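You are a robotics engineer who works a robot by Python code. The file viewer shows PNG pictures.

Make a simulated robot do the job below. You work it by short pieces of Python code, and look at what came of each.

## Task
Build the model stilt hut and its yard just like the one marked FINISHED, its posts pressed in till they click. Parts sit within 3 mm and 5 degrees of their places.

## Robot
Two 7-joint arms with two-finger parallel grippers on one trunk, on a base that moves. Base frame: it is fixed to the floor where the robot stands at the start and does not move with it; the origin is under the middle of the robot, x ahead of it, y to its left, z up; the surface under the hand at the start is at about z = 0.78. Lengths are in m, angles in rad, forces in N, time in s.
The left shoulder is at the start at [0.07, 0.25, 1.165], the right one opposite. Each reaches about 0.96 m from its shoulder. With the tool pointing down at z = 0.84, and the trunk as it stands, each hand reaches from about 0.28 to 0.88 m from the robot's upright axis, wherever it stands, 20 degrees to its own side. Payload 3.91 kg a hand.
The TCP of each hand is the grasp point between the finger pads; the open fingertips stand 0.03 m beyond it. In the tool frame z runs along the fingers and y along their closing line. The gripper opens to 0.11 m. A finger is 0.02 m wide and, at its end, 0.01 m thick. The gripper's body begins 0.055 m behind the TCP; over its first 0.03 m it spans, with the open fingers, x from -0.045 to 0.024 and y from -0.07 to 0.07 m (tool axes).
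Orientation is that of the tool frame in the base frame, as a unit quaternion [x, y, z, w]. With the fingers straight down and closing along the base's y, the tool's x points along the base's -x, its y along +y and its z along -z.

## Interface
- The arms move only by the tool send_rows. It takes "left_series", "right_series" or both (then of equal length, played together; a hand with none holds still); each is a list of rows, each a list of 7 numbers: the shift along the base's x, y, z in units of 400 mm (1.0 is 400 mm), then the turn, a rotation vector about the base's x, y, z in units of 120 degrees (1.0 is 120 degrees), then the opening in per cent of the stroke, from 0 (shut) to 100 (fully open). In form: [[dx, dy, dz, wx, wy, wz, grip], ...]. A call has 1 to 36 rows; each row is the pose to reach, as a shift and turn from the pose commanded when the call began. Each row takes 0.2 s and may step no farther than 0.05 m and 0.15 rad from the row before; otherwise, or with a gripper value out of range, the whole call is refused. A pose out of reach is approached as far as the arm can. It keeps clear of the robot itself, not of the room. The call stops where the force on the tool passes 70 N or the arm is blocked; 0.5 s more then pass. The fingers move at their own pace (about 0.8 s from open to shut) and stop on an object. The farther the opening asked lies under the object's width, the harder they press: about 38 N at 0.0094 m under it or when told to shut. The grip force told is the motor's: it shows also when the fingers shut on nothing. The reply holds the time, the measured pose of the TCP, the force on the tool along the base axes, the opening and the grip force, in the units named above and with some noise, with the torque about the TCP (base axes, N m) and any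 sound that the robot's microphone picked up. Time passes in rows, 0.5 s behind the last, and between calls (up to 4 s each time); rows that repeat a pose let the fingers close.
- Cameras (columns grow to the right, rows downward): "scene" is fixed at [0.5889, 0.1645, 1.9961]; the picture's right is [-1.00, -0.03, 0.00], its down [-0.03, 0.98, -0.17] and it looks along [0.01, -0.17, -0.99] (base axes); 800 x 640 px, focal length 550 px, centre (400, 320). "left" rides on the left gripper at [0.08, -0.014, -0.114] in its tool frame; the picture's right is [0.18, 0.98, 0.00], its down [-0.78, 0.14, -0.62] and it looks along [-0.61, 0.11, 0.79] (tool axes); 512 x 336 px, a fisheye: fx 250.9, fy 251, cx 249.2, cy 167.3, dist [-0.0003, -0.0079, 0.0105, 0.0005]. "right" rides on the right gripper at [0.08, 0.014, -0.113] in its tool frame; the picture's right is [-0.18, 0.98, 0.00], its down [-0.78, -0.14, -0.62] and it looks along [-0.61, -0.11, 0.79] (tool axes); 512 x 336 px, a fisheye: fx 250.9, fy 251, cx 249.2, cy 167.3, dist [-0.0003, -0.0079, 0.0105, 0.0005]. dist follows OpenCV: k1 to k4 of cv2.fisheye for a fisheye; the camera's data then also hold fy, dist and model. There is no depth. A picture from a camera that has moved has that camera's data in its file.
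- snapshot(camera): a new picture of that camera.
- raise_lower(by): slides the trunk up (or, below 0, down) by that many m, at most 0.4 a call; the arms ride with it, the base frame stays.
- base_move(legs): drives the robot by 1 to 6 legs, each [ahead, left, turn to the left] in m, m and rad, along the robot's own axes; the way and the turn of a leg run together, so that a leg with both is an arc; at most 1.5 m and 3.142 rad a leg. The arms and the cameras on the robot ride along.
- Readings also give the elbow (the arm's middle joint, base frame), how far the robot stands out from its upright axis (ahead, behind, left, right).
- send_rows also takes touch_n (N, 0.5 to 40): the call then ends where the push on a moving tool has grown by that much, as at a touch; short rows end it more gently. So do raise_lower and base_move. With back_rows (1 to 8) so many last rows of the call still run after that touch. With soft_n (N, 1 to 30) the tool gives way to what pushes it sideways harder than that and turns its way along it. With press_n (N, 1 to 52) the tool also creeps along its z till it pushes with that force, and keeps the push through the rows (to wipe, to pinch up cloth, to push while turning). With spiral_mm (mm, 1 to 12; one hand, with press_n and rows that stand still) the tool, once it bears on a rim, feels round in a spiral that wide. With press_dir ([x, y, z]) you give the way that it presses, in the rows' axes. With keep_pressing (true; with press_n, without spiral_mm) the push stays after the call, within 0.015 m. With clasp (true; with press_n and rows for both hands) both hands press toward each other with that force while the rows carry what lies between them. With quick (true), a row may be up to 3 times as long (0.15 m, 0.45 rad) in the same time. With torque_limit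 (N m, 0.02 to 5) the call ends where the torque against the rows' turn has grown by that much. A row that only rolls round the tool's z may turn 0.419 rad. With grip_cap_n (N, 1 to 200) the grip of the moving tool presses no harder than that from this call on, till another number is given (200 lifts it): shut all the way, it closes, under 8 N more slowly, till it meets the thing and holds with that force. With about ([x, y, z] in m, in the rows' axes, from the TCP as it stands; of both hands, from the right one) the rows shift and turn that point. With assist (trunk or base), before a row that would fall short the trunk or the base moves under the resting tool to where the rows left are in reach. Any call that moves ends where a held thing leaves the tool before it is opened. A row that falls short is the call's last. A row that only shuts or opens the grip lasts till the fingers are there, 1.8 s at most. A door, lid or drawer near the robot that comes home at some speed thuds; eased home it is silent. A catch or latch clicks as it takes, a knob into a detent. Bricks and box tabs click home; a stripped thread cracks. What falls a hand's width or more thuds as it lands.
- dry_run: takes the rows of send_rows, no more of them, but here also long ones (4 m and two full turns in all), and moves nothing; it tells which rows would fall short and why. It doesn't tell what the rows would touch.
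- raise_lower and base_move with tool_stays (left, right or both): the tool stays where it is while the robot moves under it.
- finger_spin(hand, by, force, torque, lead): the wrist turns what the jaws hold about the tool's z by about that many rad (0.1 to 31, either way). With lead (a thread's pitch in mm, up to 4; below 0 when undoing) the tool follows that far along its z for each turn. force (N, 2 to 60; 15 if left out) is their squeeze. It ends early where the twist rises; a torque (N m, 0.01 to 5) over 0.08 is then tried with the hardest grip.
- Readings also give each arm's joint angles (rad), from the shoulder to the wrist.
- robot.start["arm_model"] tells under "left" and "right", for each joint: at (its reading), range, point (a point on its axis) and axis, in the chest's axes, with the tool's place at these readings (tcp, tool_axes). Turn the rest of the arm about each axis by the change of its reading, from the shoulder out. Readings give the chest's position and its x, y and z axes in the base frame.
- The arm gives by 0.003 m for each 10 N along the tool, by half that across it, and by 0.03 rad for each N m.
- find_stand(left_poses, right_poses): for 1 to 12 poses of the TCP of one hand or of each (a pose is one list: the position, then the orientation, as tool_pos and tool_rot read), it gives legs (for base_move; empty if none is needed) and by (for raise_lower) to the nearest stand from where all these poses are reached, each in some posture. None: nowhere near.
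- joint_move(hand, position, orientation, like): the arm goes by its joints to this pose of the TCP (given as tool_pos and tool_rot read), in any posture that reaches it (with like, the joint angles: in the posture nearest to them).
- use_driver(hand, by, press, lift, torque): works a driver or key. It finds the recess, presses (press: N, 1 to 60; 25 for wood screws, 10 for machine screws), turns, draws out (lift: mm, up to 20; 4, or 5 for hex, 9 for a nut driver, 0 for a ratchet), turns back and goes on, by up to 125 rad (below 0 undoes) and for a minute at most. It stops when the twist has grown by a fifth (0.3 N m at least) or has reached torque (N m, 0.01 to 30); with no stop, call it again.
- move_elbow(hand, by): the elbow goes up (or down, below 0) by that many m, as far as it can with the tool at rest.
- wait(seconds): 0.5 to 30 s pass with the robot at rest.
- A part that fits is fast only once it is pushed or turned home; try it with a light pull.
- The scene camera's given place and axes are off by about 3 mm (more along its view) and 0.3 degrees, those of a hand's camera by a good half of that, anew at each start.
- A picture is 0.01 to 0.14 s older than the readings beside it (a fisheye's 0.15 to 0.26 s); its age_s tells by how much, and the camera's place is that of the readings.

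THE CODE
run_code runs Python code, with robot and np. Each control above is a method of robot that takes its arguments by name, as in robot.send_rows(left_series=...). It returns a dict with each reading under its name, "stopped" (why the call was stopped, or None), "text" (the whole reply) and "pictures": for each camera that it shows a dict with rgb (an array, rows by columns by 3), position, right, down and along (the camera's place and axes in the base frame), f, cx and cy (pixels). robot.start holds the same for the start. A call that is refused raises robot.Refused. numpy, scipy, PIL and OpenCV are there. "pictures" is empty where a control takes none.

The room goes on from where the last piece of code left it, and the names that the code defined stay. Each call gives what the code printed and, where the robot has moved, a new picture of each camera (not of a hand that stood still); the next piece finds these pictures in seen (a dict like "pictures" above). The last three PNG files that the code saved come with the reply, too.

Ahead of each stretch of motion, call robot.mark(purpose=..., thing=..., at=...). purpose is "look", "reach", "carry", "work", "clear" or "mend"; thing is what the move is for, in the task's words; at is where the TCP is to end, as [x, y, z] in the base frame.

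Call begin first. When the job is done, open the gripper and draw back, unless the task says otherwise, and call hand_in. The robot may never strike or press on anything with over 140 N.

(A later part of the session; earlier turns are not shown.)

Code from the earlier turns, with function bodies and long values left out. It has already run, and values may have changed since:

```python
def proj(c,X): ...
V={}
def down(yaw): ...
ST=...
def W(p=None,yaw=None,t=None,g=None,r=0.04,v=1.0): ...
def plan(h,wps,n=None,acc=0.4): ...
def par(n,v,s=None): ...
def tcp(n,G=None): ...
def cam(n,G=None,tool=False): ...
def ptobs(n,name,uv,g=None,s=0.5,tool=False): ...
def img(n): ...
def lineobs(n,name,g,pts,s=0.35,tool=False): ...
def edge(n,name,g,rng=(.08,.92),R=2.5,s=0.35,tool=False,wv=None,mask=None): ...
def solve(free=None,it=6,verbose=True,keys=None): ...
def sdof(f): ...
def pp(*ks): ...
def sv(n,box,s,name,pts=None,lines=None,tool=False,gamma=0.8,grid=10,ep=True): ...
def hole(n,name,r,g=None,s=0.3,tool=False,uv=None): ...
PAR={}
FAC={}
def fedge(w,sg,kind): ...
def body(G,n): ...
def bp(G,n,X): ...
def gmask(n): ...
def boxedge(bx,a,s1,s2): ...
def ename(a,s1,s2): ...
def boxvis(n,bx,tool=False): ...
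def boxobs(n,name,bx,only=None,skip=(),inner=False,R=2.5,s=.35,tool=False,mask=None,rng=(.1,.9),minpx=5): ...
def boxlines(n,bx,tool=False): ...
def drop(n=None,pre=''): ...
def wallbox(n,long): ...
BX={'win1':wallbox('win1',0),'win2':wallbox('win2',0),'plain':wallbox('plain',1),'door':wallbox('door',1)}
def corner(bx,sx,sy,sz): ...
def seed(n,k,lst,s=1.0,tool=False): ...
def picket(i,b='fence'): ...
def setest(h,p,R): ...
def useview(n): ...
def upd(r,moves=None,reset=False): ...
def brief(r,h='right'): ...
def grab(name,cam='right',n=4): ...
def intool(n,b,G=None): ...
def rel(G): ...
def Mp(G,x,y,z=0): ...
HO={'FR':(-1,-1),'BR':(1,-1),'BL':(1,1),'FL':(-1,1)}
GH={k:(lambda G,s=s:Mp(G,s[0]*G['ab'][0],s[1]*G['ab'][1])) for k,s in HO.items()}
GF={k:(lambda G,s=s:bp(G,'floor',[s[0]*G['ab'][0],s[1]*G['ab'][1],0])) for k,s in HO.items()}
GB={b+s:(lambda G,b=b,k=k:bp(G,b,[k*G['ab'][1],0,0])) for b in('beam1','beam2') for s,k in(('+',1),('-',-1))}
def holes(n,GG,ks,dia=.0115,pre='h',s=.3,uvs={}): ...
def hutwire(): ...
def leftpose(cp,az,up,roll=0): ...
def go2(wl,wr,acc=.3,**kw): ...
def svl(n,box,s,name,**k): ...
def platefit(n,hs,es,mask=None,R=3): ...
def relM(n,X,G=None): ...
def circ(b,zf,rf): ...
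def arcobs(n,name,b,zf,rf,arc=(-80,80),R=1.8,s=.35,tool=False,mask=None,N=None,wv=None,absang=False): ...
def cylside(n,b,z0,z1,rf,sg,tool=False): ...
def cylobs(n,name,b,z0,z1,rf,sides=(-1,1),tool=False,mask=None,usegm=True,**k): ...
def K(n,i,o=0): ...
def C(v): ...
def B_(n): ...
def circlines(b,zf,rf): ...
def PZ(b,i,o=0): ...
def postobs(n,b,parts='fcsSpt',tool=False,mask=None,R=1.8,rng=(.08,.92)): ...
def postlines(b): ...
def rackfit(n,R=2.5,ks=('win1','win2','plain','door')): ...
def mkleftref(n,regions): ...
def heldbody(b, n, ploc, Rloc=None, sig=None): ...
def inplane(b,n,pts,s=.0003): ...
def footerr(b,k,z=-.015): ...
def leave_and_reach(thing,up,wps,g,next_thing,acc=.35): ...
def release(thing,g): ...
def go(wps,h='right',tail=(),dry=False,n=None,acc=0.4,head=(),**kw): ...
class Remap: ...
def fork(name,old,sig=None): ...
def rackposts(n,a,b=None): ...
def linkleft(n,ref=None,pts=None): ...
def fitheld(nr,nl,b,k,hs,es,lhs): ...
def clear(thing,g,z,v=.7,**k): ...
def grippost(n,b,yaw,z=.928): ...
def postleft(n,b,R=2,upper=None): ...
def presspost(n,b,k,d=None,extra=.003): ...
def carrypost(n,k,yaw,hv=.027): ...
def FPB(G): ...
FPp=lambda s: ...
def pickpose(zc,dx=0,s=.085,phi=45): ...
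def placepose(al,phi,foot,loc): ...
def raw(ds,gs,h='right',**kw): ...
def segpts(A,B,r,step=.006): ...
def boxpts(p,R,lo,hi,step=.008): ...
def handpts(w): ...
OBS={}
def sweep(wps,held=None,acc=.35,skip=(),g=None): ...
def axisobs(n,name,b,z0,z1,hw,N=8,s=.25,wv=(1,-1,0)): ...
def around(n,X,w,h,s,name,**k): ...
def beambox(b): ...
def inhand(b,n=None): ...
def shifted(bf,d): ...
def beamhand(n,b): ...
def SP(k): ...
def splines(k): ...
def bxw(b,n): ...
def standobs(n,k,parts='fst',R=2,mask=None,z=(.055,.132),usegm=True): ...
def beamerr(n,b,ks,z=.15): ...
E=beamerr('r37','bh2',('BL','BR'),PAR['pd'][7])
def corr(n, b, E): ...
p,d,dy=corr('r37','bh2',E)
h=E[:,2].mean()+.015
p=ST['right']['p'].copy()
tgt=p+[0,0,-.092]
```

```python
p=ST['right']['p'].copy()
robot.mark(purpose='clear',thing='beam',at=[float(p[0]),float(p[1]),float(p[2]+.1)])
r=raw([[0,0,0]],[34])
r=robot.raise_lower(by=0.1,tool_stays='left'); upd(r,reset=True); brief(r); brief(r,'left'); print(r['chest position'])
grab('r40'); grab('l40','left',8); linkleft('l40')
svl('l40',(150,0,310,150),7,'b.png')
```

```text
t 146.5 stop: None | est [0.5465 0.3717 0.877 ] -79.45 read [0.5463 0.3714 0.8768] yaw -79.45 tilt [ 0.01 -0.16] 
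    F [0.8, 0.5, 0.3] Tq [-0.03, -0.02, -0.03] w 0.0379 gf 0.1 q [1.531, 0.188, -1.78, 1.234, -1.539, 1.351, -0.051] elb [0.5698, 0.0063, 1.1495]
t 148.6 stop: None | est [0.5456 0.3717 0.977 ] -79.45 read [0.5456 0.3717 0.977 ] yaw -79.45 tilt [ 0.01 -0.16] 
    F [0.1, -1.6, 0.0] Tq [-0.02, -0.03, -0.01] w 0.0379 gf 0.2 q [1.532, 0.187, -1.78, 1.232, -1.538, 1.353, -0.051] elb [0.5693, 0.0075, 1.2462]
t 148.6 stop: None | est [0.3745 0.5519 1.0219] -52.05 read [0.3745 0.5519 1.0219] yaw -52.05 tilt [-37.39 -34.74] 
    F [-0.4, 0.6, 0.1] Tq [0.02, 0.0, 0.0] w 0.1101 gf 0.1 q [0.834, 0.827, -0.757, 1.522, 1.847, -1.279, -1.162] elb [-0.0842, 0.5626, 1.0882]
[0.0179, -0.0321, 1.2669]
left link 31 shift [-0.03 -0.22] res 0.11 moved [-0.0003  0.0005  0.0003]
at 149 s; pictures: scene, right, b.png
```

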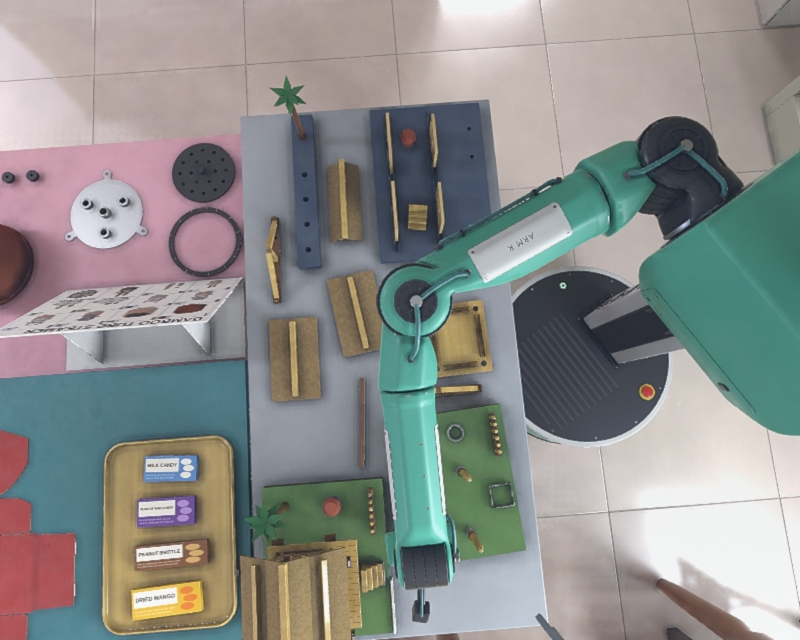

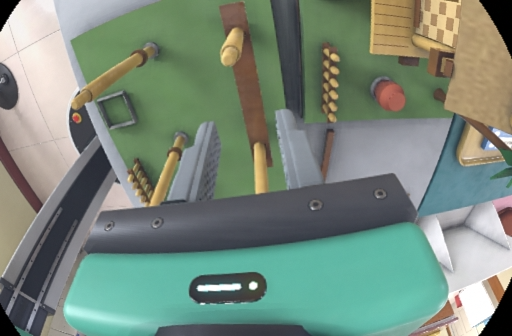

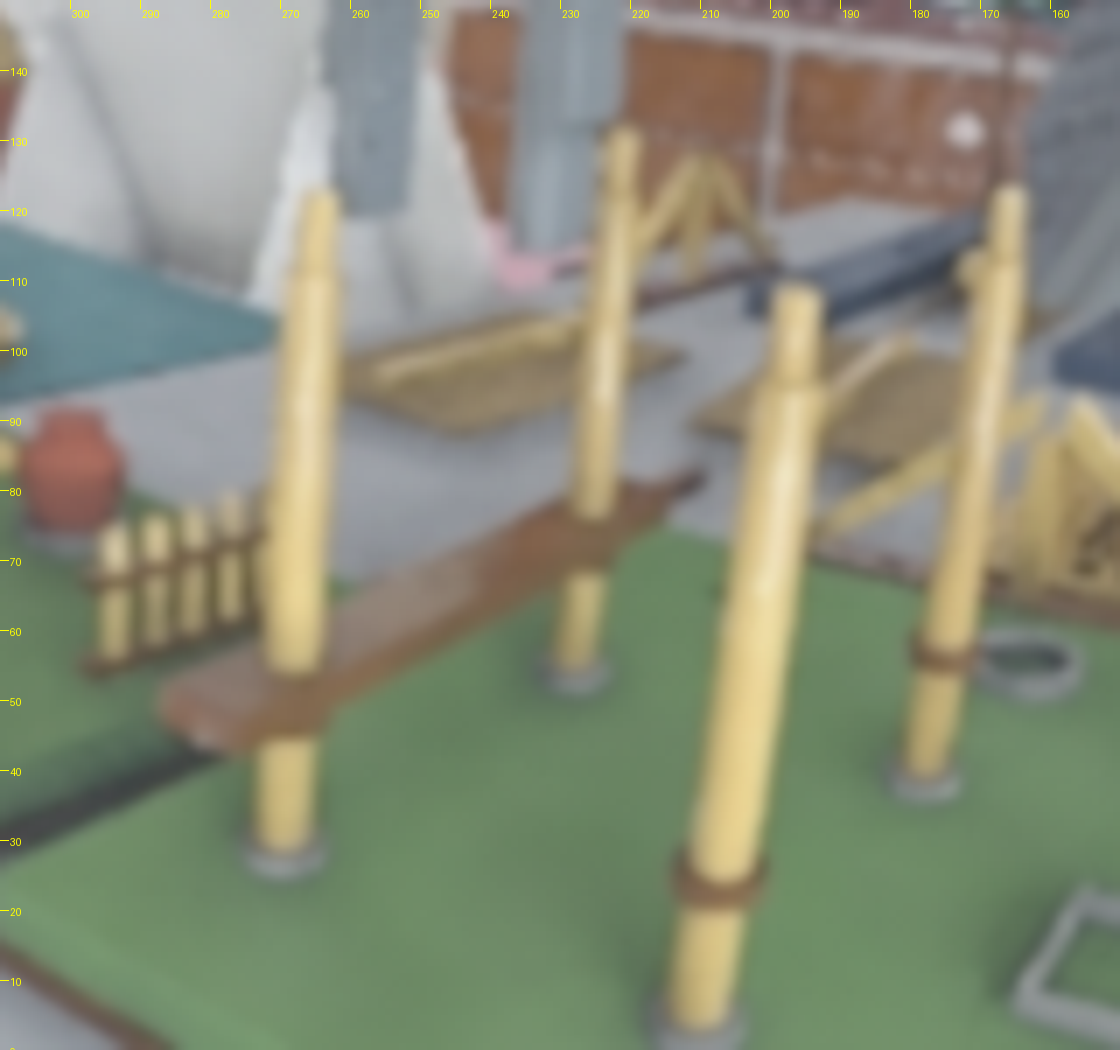

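```python
stand=(0.0147,-0.0345,37.7,0.1)
p=ST['right']['p'].copy(); yb=np.degrees(PAR['beam1'][5]); hv=bp(PAR,'beam1',[-.008,0,0]); hv[2]=.845
wp=[W([p[0],p[1],1.025],r=.025,v=.8),W([.54,.18,1.02],-50,(0,0,0),36,r=.08),W(hv+[.005,.01,.075],yb,r=.04),W(hv,v=.6)]
sweep(wp); d=go(wp,dry=True,acc=.35); assert 'every row' in d['text']
robot.mark(purpose='reach',thing='beam',at=[float(x) for x in hv])
r=go(wp,acc=.35)
grab('r41')
holes('r41',GB,['beam1-'],pre='',dia=.0138); holes('r41',GF,['FR','BR'],pre='fl',dia=.0138)
sv('r41',(100,0,512,220),3.3,'a.png',lines=boxlines('r41',BX['beam1']),pts=[g(PAR) for g in GF.values()])
```

```text
18 rows; nearest: [((0.03, 4), ('hand', 'postBR')), ((0.038, 0), ('hand', 'postBL')), ((0.047, 17), ('hand', 'win1'))]
18 rows: every row is in reach
grip [34, 34, 34, 35, 35, 36, 36, 36, 36, 36, 36, 36, 36, 36, 36, 36, 36, 36]
t 153.3 stop: None | est [ 0.4733 -0.1315  0.845 ] 10.11 read [ 0.472  -0.1305  0.8439] yaw 10.21 tilt [-0.2  -0.36] 
    F [-0.3, -1.0, -0.7] Tq [-0.03, 0.05, 0.0] w 0.039 gf 0.0 q [1.307, 1.351, -2.152, 2.321, -2.265, 1.045, -1.475] elb [0.5379, -0.4404, 1.2329]
   r41 beam1- [ 1.4 -2.1] dia 12.3;
   r41 FR [-0.6 -0.8] dia 11.2;   r41 BR [ 0.  -0.8] dia 12.3;
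at 153 s; pictures: scene, right, a.png
```

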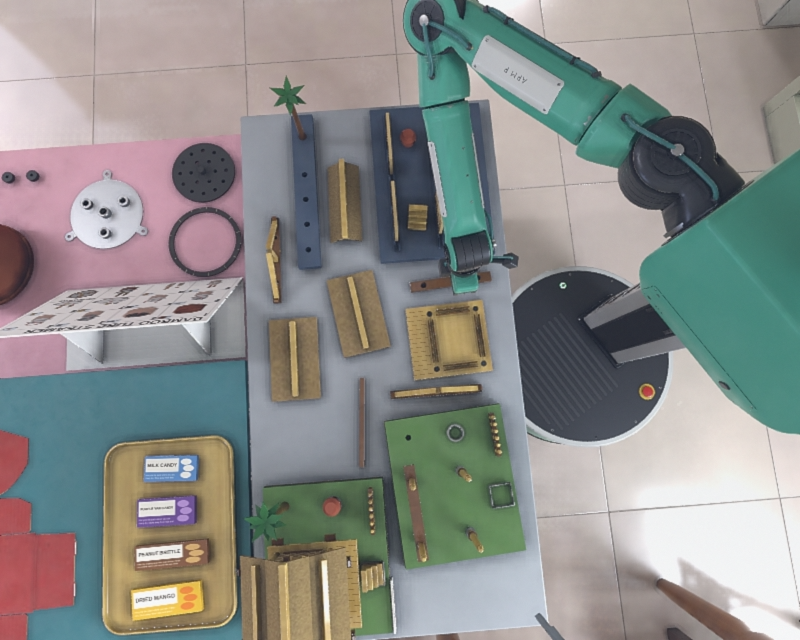

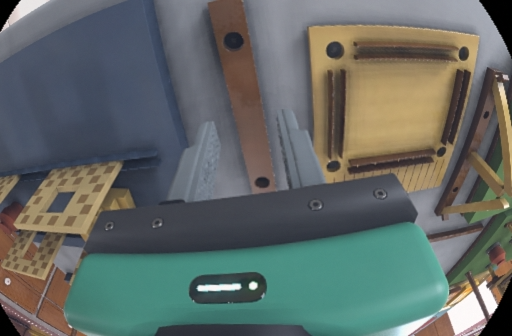

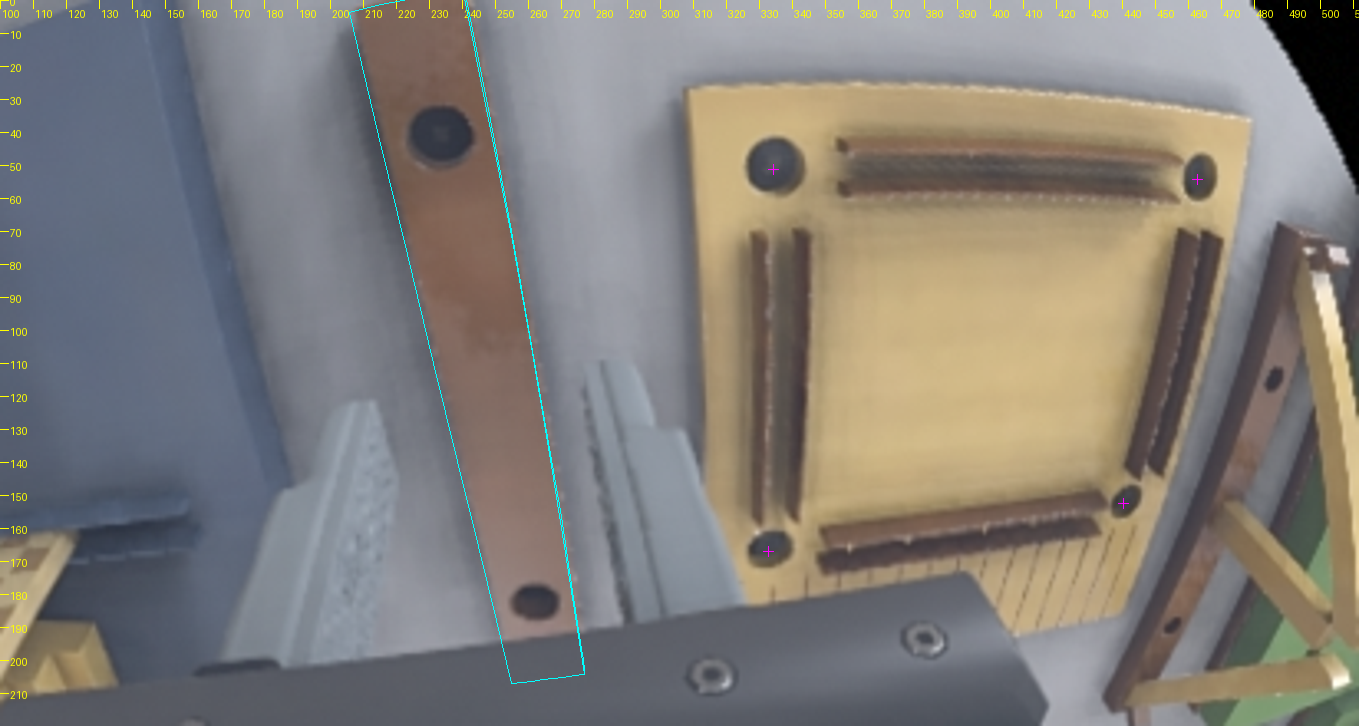

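```python
drop('r41'); par('fhr',[.007],[.001])
def ringobs(n,name,g,rf,arc=(0,345),R=2,s=.25,**k): arcobs(n,name,lambda G:(g(G),np.eye(3)),C(0.),rf,arc,R=R,s=s,**k)
for it in range(2):
    for k in('beam1-','beam1+'): ringobs('r41',k,GB[k],K('hr',0),R=2.6-it*.8)
    for k in HO: ringobs('r41','fl'+k,GF[k],K('fhr',0),R=2-it*.5)
    boxobs('r41','beam1',BX['beam1'],only=['y-z+','y+z+'],R=2.5)
    solve()
pp('T:r41','beam1','floor','fhr','hr','tab')
useview('r41'); g1=bp(PAR,'beam1',[-.008,0,0]); g1[2]=.8123
robot.mark(purpose='reach',thing='beam',at=[float(x) for x in g1])
r=go([W(g1,np.degrees(PAR['beam1'][5]),(0,0,0),32,v=.3)],acc=.2,tail=[0])
grab('r42')
par('bh1',[-.008,0,.0225,0,0,0],[.003,.0005,.001,.004,.006,.004])
sv('r42',(180,0,512,210),4,'a.png',lines=boxlines('r42',bxw('bh1','r42')),pts=[g(PAR) for g in GF.values()])
```

```text
factors 556 rms 0.73 worst [(('r26', 'SBR+1'), 4.0), (('r24', 'SBL-1'), 3.0), (('r27', 'fps-1'), 2.7), (('r16', 'SBL+1'), 2.6), (('r10', 'p1hs-1'), 2.5), (('l34', 'SFR-1'), 2.4)]
factors 556 rms 0.73 worst [(('r26', 'SBR+1'), 4.0), (('r24', 'SBL-1'), 3.0), (('r27', 'fps-1'), 2.7), (('r16', 'SBL+1'), 2.6), (('r10', 'p1hs-1'), 2.5), (('l34', 'SFR-1'), 2.4)]
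  T:r41 [ 0.4727 -0.1317  0.8434 -0.001  -0.0002 -0.0002] +- [0.32 0.3  0.39 1.27 1.34 1.09]
  beam1 [ 0.4811 -0.13    0.7892 -0.     -0.      0.1765] +- [0.27 0.28 0.52 0.1  0.1  1.72]
  floor [ 0.466  -0.0012  0.7848 -0.     -0.      3.295 ] +- [0.25 0.25 0.51 0.1  0.1  1.42]
  fhr [0.0066] +- [0.08]
  hr [0.0068] +- [0.06]
  tab [0.7813] +- [0.6]
grip [35, 34, 33, 32, 0]
t 155.0 stop: None | est [ 0.4732 -0.1314  0.8123] 10.11 read [ 0.4737 -0.1307  0.8141] yaw 10.10 tilt [0.09 0.24] 
    F [-0.6, 1.2, 2.3] Tq [-0.01, 0.02, -0.03] w 0.0211 gf 38.2 q [1.248, 1.3, -2.159, 2.251, -2.302, 0.983, -1.45] elb [0.5465, -0.4255, 1.2203]
at 155 s; pictures: scene, right, a.png
```

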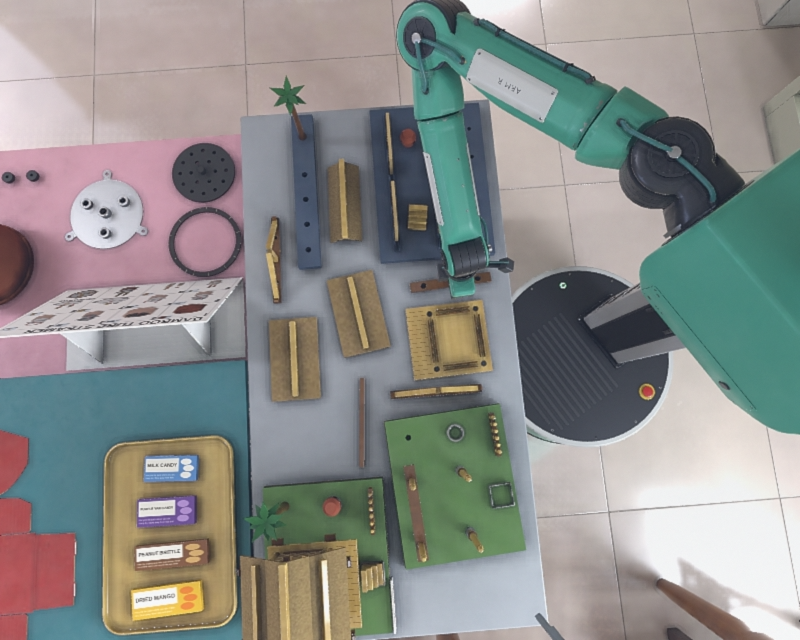

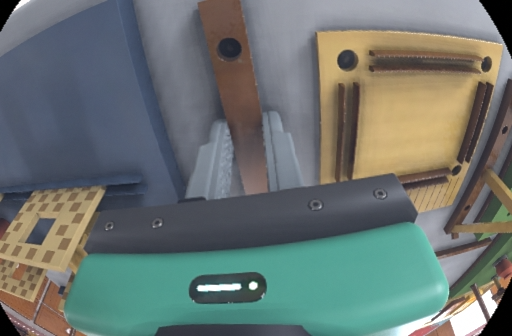

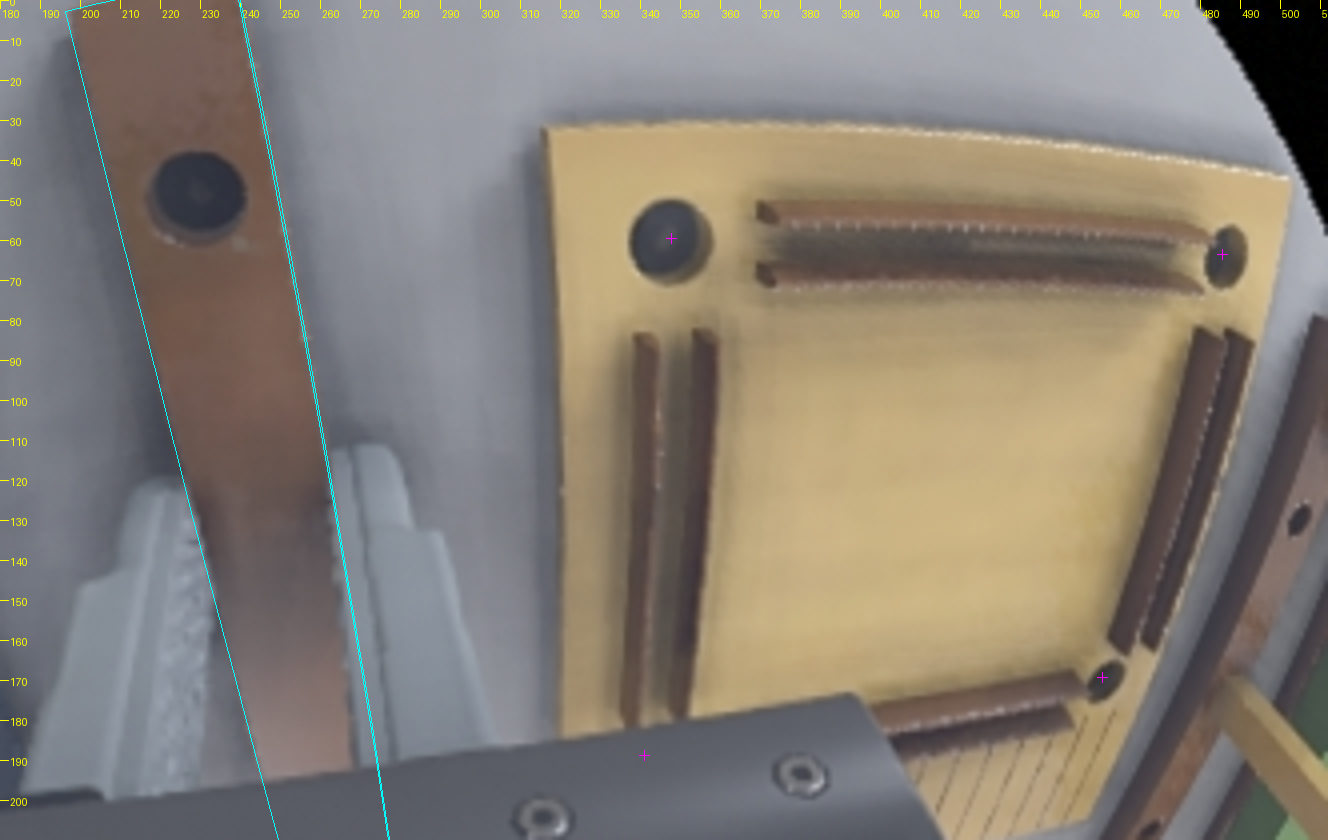

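```python
import inspect
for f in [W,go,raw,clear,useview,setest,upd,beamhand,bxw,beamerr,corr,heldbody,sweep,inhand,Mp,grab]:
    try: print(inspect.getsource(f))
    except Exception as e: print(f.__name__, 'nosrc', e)
```

```text
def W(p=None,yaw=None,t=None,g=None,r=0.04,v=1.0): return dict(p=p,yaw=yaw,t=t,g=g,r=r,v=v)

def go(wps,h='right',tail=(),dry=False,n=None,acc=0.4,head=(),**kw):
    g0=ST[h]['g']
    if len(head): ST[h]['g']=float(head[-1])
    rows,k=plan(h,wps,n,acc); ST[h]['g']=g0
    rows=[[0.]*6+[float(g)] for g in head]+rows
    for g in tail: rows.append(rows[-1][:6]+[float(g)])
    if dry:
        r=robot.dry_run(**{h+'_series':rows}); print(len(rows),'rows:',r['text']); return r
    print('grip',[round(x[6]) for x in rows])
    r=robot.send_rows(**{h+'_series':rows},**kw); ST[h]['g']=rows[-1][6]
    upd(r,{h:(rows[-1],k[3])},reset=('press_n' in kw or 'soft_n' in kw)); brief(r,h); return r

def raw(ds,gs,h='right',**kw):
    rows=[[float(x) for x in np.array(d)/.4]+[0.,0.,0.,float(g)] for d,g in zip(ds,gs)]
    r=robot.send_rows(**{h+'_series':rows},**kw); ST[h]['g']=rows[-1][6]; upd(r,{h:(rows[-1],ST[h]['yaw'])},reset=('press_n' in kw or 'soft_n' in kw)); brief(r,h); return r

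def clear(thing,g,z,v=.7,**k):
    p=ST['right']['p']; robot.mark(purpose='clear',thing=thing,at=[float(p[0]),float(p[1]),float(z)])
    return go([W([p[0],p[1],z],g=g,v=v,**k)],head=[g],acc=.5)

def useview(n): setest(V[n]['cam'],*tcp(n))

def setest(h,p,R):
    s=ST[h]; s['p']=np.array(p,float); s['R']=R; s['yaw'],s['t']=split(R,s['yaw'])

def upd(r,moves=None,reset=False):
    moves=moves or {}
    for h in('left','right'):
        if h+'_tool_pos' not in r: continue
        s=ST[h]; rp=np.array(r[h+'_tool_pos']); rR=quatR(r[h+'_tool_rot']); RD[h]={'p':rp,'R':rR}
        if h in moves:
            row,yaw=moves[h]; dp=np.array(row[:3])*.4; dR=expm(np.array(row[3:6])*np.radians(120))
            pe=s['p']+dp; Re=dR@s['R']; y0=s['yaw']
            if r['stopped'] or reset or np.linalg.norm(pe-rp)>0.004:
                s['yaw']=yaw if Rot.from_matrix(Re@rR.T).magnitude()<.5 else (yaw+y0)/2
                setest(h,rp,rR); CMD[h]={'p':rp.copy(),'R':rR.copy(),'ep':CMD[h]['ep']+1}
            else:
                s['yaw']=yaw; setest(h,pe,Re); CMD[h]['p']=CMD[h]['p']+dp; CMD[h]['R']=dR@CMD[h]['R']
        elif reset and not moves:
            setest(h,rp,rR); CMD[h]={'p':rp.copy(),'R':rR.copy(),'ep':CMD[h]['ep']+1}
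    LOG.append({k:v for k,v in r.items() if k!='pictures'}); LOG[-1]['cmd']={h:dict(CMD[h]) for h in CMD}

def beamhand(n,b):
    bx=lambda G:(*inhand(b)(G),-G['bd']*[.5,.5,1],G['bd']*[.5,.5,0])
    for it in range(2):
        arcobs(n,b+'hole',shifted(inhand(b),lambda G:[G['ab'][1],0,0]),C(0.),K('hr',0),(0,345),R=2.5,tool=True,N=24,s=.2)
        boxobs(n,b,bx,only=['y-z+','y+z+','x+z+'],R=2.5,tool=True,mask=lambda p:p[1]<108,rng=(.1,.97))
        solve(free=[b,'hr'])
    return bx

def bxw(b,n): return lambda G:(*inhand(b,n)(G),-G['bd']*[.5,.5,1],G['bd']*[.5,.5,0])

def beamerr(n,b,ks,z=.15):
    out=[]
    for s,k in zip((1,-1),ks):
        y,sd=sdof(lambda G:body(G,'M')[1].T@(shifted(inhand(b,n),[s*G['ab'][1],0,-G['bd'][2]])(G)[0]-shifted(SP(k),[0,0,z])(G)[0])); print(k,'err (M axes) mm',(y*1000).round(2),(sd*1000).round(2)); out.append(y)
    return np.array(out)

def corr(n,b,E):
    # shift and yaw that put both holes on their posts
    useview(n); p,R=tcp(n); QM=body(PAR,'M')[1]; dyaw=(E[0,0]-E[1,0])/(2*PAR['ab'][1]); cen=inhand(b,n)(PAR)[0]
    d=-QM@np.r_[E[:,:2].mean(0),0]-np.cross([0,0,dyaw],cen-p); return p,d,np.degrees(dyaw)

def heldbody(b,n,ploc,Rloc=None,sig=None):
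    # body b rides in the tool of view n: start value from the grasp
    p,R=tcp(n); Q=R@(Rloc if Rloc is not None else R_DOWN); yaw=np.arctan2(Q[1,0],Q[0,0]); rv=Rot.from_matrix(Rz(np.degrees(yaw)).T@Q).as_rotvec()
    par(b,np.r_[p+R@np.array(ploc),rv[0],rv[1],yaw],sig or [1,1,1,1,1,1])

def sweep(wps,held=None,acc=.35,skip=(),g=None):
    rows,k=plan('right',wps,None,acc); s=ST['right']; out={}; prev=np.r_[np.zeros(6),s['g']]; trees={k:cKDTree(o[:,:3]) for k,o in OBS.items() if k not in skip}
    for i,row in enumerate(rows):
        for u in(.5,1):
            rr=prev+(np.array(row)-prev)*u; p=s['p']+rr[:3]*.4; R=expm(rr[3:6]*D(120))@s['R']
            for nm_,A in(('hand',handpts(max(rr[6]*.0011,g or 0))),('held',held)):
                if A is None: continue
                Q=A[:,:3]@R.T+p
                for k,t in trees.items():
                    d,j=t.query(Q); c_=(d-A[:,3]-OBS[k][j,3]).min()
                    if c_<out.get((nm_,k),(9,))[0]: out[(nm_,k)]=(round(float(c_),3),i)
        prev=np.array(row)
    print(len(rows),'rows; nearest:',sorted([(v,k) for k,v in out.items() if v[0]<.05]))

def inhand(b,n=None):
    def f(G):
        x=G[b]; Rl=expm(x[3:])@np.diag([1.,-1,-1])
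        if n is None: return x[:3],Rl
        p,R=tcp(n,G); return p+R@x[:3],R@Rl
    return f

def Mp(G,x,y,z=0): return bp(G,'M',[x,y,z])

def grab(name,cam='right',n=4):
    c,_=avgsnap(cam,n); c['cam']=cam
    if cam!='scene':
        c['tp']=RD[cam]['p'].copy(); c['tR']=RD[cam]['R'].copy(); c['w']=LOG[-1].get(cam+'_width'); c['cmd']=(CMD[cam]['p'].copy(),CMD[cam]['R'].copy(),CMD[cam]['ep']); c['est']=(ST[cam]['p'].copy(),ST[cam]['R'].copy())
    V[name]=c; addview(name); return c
at 155 s; pictures: none, as the robot has not moved
```

```python
bx=beamhand('r42','bh1'); pp('bh1'); 
print(PAR['bh1'], PAR.get('bh2'), PAR['ab'], PAR['pd'], PAR['bd'])
print(ST['right'], OBS.keys())
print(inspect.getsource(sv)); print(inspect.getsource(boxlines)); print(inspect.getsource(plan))
sv('r42',(0,0,512,336),2,'a.png')
```

```text
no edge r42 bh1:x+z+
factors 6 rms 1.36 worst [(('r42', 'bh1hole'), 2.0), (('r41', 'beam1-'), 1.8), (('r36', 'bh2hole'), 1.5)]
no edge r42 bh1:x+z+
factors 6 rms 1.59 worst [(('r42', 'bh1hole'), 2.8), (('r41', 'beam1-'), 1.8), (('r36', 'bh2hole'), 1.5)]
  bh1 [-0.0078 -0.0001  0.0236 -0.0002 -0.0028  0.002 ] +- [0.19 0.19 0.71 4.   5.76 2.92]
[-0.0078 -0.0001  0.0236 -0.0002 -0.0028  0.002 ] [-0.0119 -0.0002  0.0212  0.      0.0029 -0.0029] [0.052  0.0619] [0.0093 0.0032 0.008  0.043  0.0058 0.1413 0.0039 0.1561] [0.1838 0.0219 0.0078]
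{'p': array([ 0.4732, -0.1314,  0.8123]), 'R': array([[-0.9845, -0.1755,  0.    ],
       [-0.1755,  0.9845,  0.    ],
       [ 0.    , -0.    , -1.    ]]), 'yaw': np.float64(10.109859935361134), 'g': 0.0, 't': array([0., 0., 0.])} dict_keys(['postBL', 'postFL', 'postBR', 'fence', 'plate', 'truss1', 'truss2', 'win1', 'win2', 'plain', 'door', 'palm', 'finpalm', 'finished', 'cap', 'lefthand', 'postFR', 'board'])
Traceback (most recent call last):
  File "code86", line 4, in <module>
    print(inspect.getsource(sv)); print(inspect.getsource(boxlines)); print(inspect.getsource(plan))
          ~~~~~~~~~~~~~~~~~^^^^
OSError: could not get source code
at 155 s; pictures: none, as the robot has not moved
```

```python
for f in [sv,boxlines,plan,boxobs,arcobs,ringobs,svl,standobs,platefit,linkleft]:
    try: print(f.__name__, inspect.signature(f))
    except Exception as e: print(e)
sv('r42',(0,0,512,336),2,'a.png',lines=boxlines(bxw('bh1','r42')))
```

```text
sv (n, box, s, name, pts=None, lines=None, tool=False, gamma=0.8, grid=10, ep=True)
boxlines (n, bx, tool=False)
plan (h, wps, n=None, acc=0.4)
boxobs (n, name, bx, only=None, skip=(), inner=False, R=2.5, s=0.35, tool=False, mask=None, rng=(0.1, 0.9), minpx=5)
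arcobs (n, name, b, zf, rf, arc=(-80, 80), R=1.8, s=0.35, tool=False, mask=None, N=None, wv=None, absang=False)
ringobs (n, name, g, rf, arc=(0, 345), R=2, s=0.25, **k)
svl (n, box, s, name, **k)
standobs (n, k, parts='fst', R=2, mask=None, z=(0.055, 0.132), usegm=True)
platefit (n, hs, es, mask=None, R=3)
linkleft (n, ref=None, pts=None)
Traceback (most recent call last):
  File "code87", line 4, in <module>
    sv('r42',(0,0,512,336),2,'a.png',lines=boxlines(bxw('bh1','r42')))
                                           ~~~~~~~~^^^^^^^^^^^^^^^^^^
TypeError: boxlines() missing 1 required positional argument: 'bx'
at 155 s; pictures: none, as the robot has not moved
```

```python
sv('r42',(0,0,512,336),2,'a.png',lines=boxlines('r42',bxw('bh1','r42')))
```

```text
at 155 s; pictures: a.png
```

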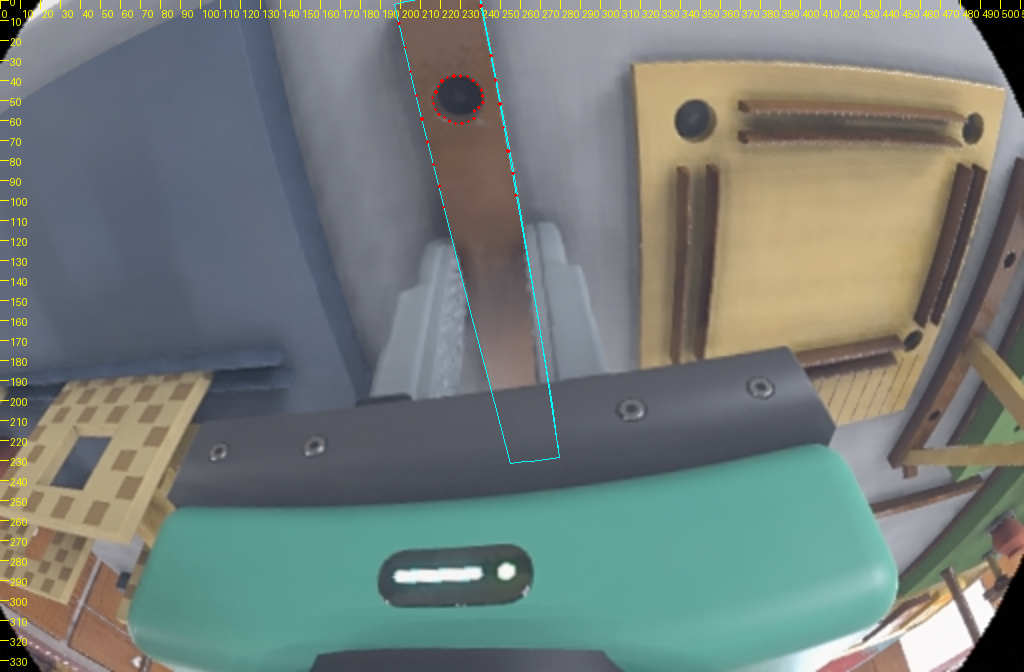

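```python
MY=np.degrees(PAR['M'][5]); print(MY, PAR['M'])
yaw=MY-90; Rt=down(yaw); cen=(bp(PAR,'M',[0,0,0])*0+ (SP('FL')(PAR)[0]+SP('FR')(PAR)[0])/2); print(cen)
tg=cen-Rt@np.r_[PAR['bh1'][:2],0]; tg[2]=0.999; print(tg)
p=ST['right']['p']
wp=[W([p[0],p[1],0.90],10.1,v=.7,r=.04),W([0.46,0.02,1.03],-25,r=.08),W([tg[0],tg[1]-.03,1.03],yaw,r=.025),W(tg,yaw,v=.5)]
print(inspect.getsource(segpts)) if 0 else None
held=np.array([[x,0,0.027,0.012] for x in np.linspace(-.1,.085,20)])
go(wp,dry=True,acc=.35); sweep(wp,held,g=.021)
```

```text
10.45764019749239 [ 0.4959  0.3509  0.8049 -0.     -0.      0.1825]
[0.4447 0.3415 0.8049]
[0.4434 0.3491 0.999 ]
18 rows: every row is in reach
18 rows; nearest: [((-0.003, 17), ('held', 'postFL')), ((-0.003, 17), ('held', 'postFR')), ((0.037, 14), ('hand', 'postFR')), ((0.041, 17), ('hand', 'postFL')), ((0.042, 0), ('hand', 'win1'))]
at 155 s; pictures: scene
```

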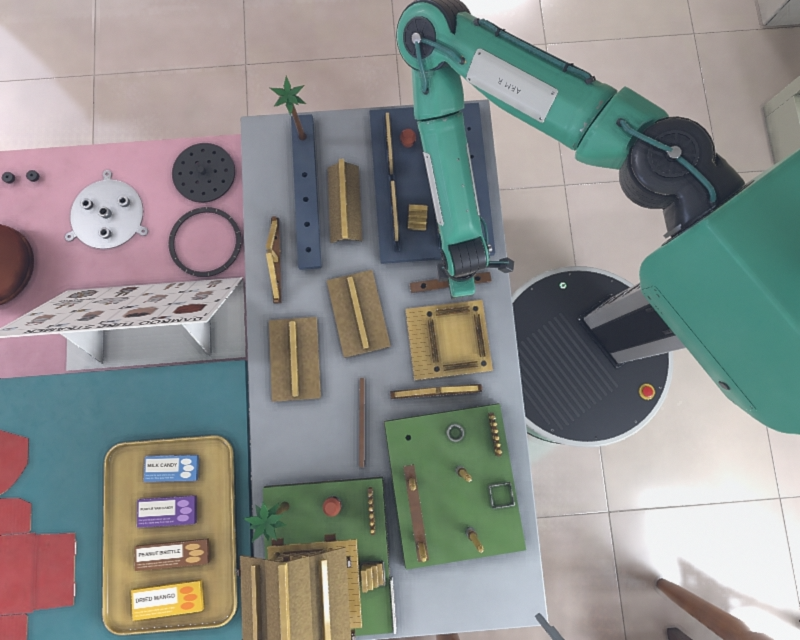

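```python
robot.mark(purpose='carry',thing='front beam',at=[float(x) for x in tg])
r=go(wp,acc=.35)
grab('r43'); grab('l43','left')
print(tcp('r43')[0], V['r43']['tp'])
bx=beamhand('r43','bh1'); pp('bh1')
L=boxlines('r43',bxw('bh1','r43'))
for k in GH:
    if k!='palm': L+=splines('r43',k)
sv('r43',(100,0,400,220),3.5,'a.png',lines=L)
```

```text
grip [0, 0, 0, 0, 0, 0, 0, 0, 0, 0, 0, 0, 0, 0, 0, 0, 0, 0]
t 159.5 stop: None | est [0.4434 0.3491 0.999 ] -79.54 read [0.4444 0.3508 0.9991] yaw -79.54 tilt [ 0.26 -0.22] 
    F [0.4, 0.1, 0.0] Tq [-0.01, -0.01, 0.01] w 0.0211 gf 38.2 q [1.527, 0.197, -1.712, 1.527, -1.618, 1.415, 0.243] elb [0.5736, 0.001, 1.2491]
[0.4442 0.3509 0.9993] [0.4444 0.3508 0.9991]
no edge r43 bh1:x+z+
factors 9 rms 2.04 worst [(('r43', 'bh1hole'), 4.6), (('r42', 'bh1hole'), 2.9), (('r41', 'beam1-'), 1.8), (('r36', 'bh2hole'), 1.6)]
no edge r43 bh1:x+z+
factors 9 rms 2.27 worst [(('r43', 'bh1hole'), 5.4), (('r42', 'bh1hole'), 3.0), (('r41', 'beam1-'), 1.8), (('r36', 'bh2hole'), 1.7)]
  bh1 [-0.0079 -0.0001  0.0236 -0.0001 -0.0033  0.0023] +- [0.16 0.16 0.62 3.99 5.66 2.51]
Traceback (most recent call last):
  File "code90", line 8, in <module>
    if k!='palm': L+=splines('r43',k)
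                     ~~~~~~~^^^^^^^^^
TypeError: splines() takes 1 positional argument but 2 were given
at 160 s; pictures: scene, right
```

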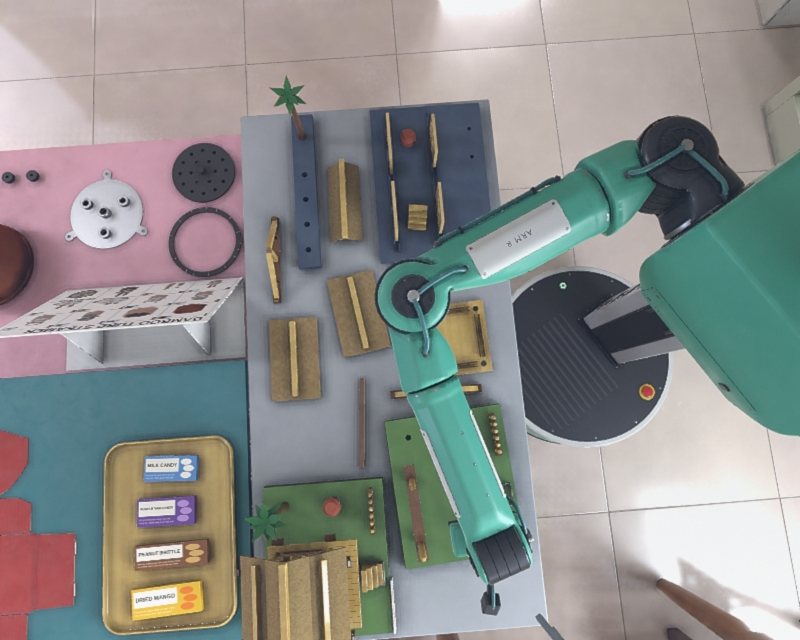

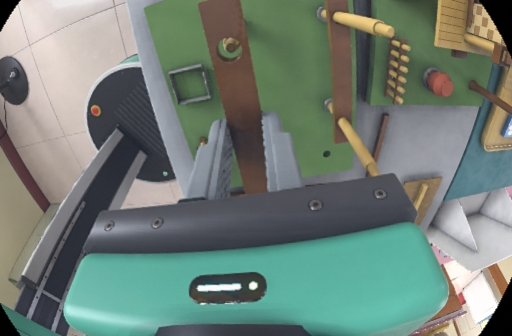

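```python
drop('r43','bh1hole'); 
n='r43'
def SL(n):
    L=[]
    for k in('FL','FR','BL','BR'): L+=[proj(cam(n),l) if np.array(l).shape[1]==3 else l for l in splines(k)]
    return L
print(type(splines('FL')[0]))
L=boxlines(n,bxw('bh1',n))+boxlines(n,BX['plate'])
print(type(L[0]), np.array(L[0]).shape)
sv(n,(130,0,410,200),4,'a.png',lines=L)
```

```text
<class 'numpy.ndarray'>
<class 'tuple'> (2, 3)
at 160 s; pictures: a.png
```

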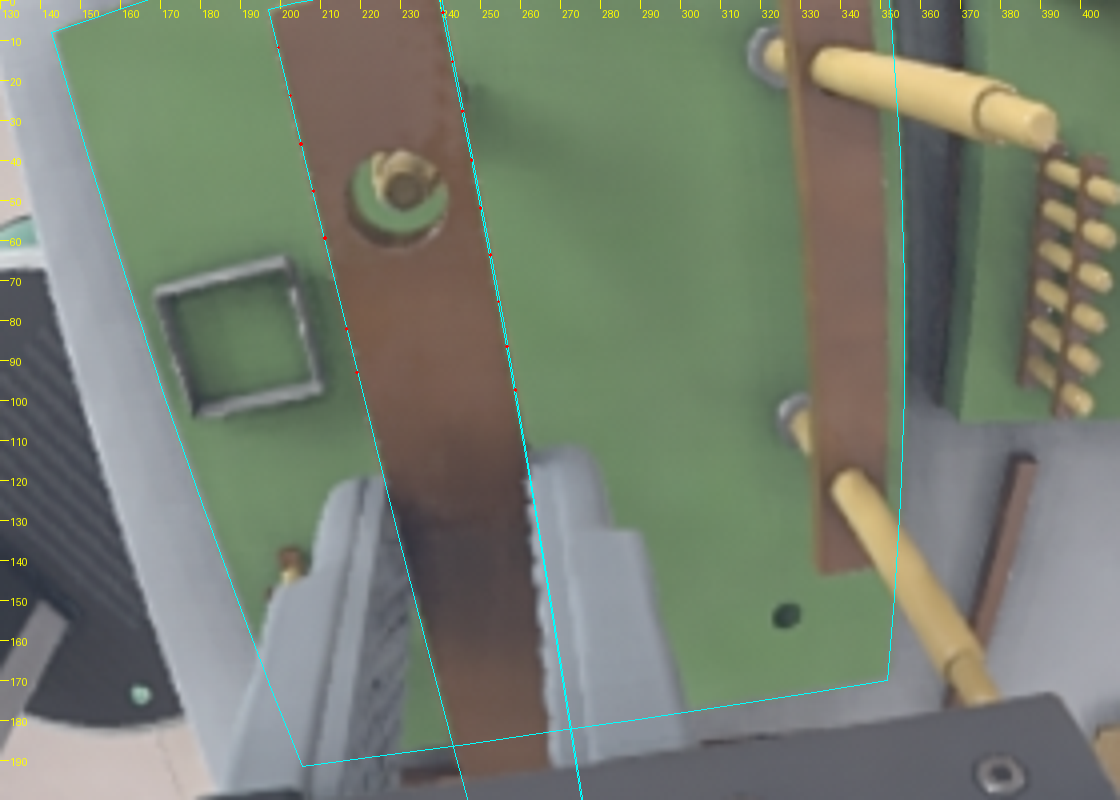

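```python
n='r43'
for it in range(2):
    standobs(n,'BL','spt',z=(.06,.132)); standobs(n,'BR','s',z=(.06,.132))
    boxobs(n,'plate',BX['plate'],only=['x-z+','x+z+'],R=2.5,rng=(.03,.97),mask=lambda p:(p[0]<250 and p[1]<130) or (p[0]>300 and 40<p[1]<130))
    holes(n,GH,['palm'])
    solve(free=['T:'+n,'bh1'])
arcobs(n,'TFLc',SP('FL'),K('pd',7),K('pd',6,-.0008),(0,345),R=2,s=.5,N=16)
solve(free=['T:'+n,'bh1'])
E=beamerr(n,'bh1',('FL','FR'),PAR['pd'][7]); print(corr(n,'bh1',E))
L=boxlines(n,bxw('bh1',n))+boxlines(n,BX['plate'])+sum([splines(k) for k in('FL','BL','BR')],[])
sv(n,(190,10,270,80),12,'a.png',lines=L)
sv(n,(130,0,410,200),4,'b.png',lines=L)
```

```text
r43 palm [ 0.1 -0.6] dia 10.2;
factors 15 rms 0.97 worst [(('r42', 'bh1hole'), 2.8)]
   r43 palm [-0.1 -0.1] dia 10.2;
factors 15 rms 0.97 worst [(('r42', 'bh1hole'), 2.8)]
factors 16 rms 0.96 worst [(('r42', 'bh1hole'), 2.8)]
FL err (M axes) mm [0.67 1.86 7.43] [0.2  0.23 0.67]
FR err (M axes) mm [0.48 1.4  7.42] [0.35 0.23 0.87]
(array([0.4435, 0.3504, 0.9998]), array([-0.0003, -0.0017,  0.    ]), np.float64(0.08850845764867454))
at 160 s; pictures: a.png, b.png
```

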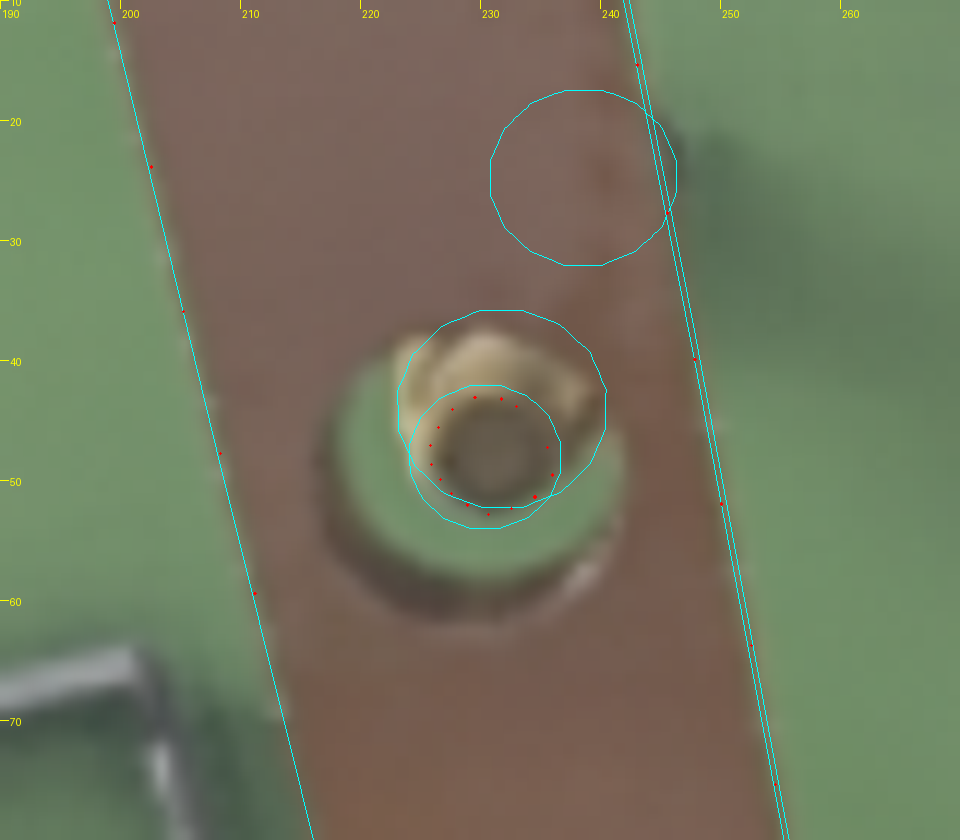

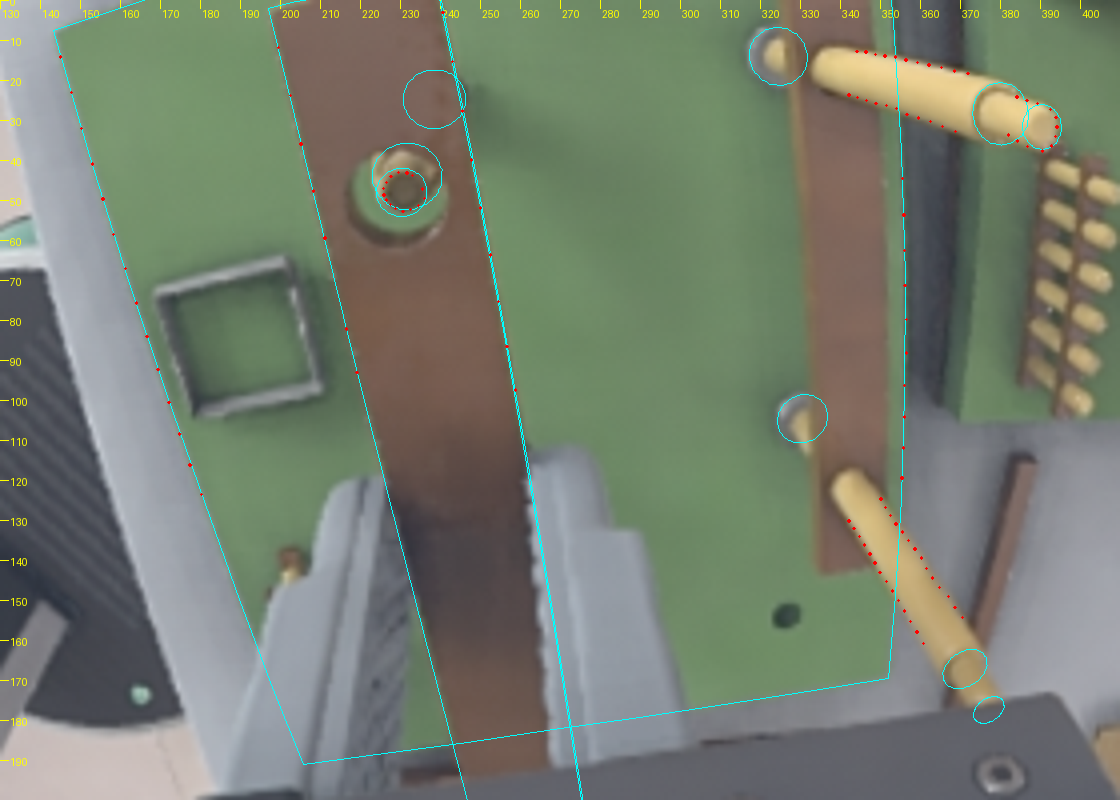

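```python
p,d,dy=corr('r43','bh1',E); q=p+d; yaw=ST['right']['yaw']+dy
robot.mark(purpose='carry',thing='front beam',at=[float(q[0]),float(q[1]),0.878])
wp=[W([q[0],q[1],0.993],yaw,t=ST['right']['t'],v=.07,r=.002),W([q[0],q[1],0.972],yaw,t=ST['right']['t'],v=.07,r=.002),W([q[0],q[1],0.886],yaw,t=ST['right']['t'],v=.25,r=.002),W([q[0],q[1],0.876],yaw,t=ST['right']['t'],v=.05)]
print(len(plan('right',wp)[0]))
r=go(wp,touch_n=4); print(r['text'][:300])
```

```text
21
grip [0, 0, 0, 0, 0, 0, 0, 0, 0, 0, 0, 0, 0, 0, 0, 0, 0, 0, 0, 0, 0]
t 161.8 stop: stopped in row 9 (right hand): the force on the tool changed by as much as was asked; the commanded pose now lies on the row's line, as far along as the tool got | est [0.4449 0.3477 0.9793] -79.54 read [0.4449 0.3477 0.9793] yaw -79.54 tilt [ 0.26 -0.22] 
    F [0.5, -0.3, 0.6] Tq [0.04, 0.0, -0.01] w 0.0211 gf 38.3 q [1.497, 0.197, -1.73, 1.524, -1.644, 1.391, 0.244] elb [0.5724, 0.0012, 1.2349]
   > stopped in row 9 (right hand): the force on the tool changed by as much as was asked; the commanded pose now lies on the row's line, as far along as the tool got
t: 161.8
left_tool_pos: [0.3737, 0.5508, 1.0231]
left_tool_rot: [0.396, 0.811, -0.155, 0.402]
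left_contact_force: [0.2, 0.3, -0.3]
left_torque: [0.02, 0.02, -0.01]
left_width: 0.1101
left_grip_force: 0.0
left_joint angles: [0.833, 0.826, -0.757, 1.522, 1.845, -1.278, -1.164]
left_elbow: [-0.0819, 0.
at 162 s; pictures: scene, right
```

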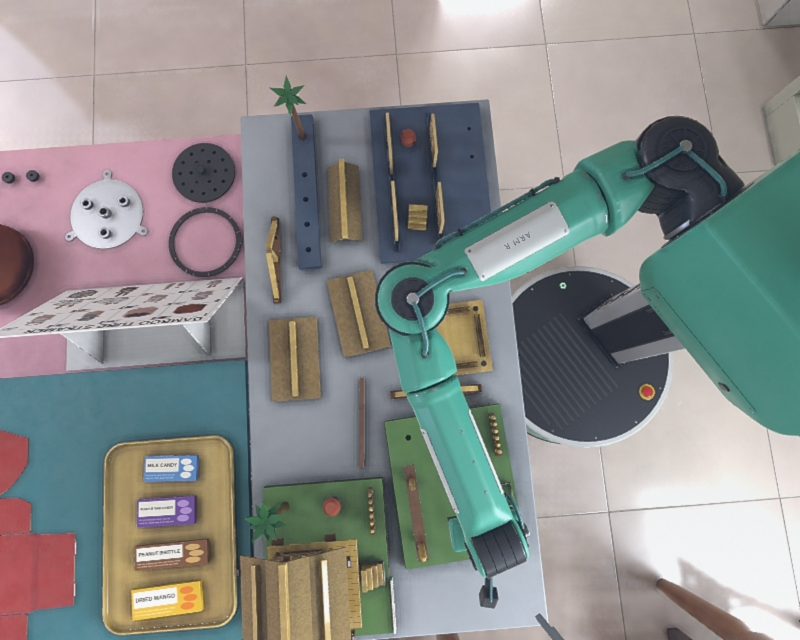

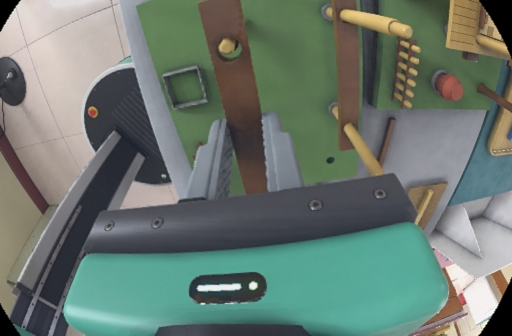

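```python
grab('r44'); n='r44'
def sitefit(n,b=None,posts=(('BL','spt'),('BR','s')),es=('x-z+','x+z+'),mask=None,hs=('palm',),z=(.06,.132)):
    for it in range(2):
        for k,pa in posts: standobs(n,k,pa,z=z,R=3 if it==0 else 2)
        if es: boxobs(n,'plate',BX['plate'],only=list(es),R=3 if it==0 else 2,rng=(.03,.97),mask=mask)
        if hs: holes(n,GH,list(hs))
        solve(free=['T:'+n],verbose=it==1)
sitefit(n,mask=lambda p:(p[0]<250 and p[1]<130) or (p[0]>300 and 40<p[1]<130))
boxobs(n,'bh1',lambda G:(*inhand('bh1')(G),-G['bd']*[.5,.5,1],G['bd']*[.5,.5,0]),only=['y-z+','y+z+'],R=2.5,tool=True,mask=lambda p:p[1]<108,rng=(.1,.97))
solve(free=['T:'+n,'bh1'])
E=beamerr(n,'bh1',('FL','FR'),PAR['pd'][5]); print(corr(n,'bh1',E))
L=boxlines(n,bxw('bh1',n))+boxlines(n,BX['plate'])+sum([splines(k) for k in('FL','BL','BR')],[])
sv(n,(190,10,270,80),12,'a.png',lines=L)
sv(n,(130,0,430,200),3.6,'b.png',lines=L)
```

```text
r44 palm [-0.1 -0.5] dia 10.1;
   r44 palm [-0.1  0. ] dia 10.1;
factors 10 rms 0.53 worst []
factors 17 rms 0.90 worst [(('r42', 'bh1hole'), 2.9)]
FL err (M axes) mm [ 0.91 -1.75  0.53] [0.23 0.22 0.59]
FR err (M axes) mm [ 0.67 -2.17  0.55] [0.33 0.22 0.83]
(array([0.4443, 0.347 , 0.9782]), array([-0.0011,  0.0018, -0.    ]), np.float64(0.1108079195799188))
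at 162 s; pictures: a.png, b.png
```

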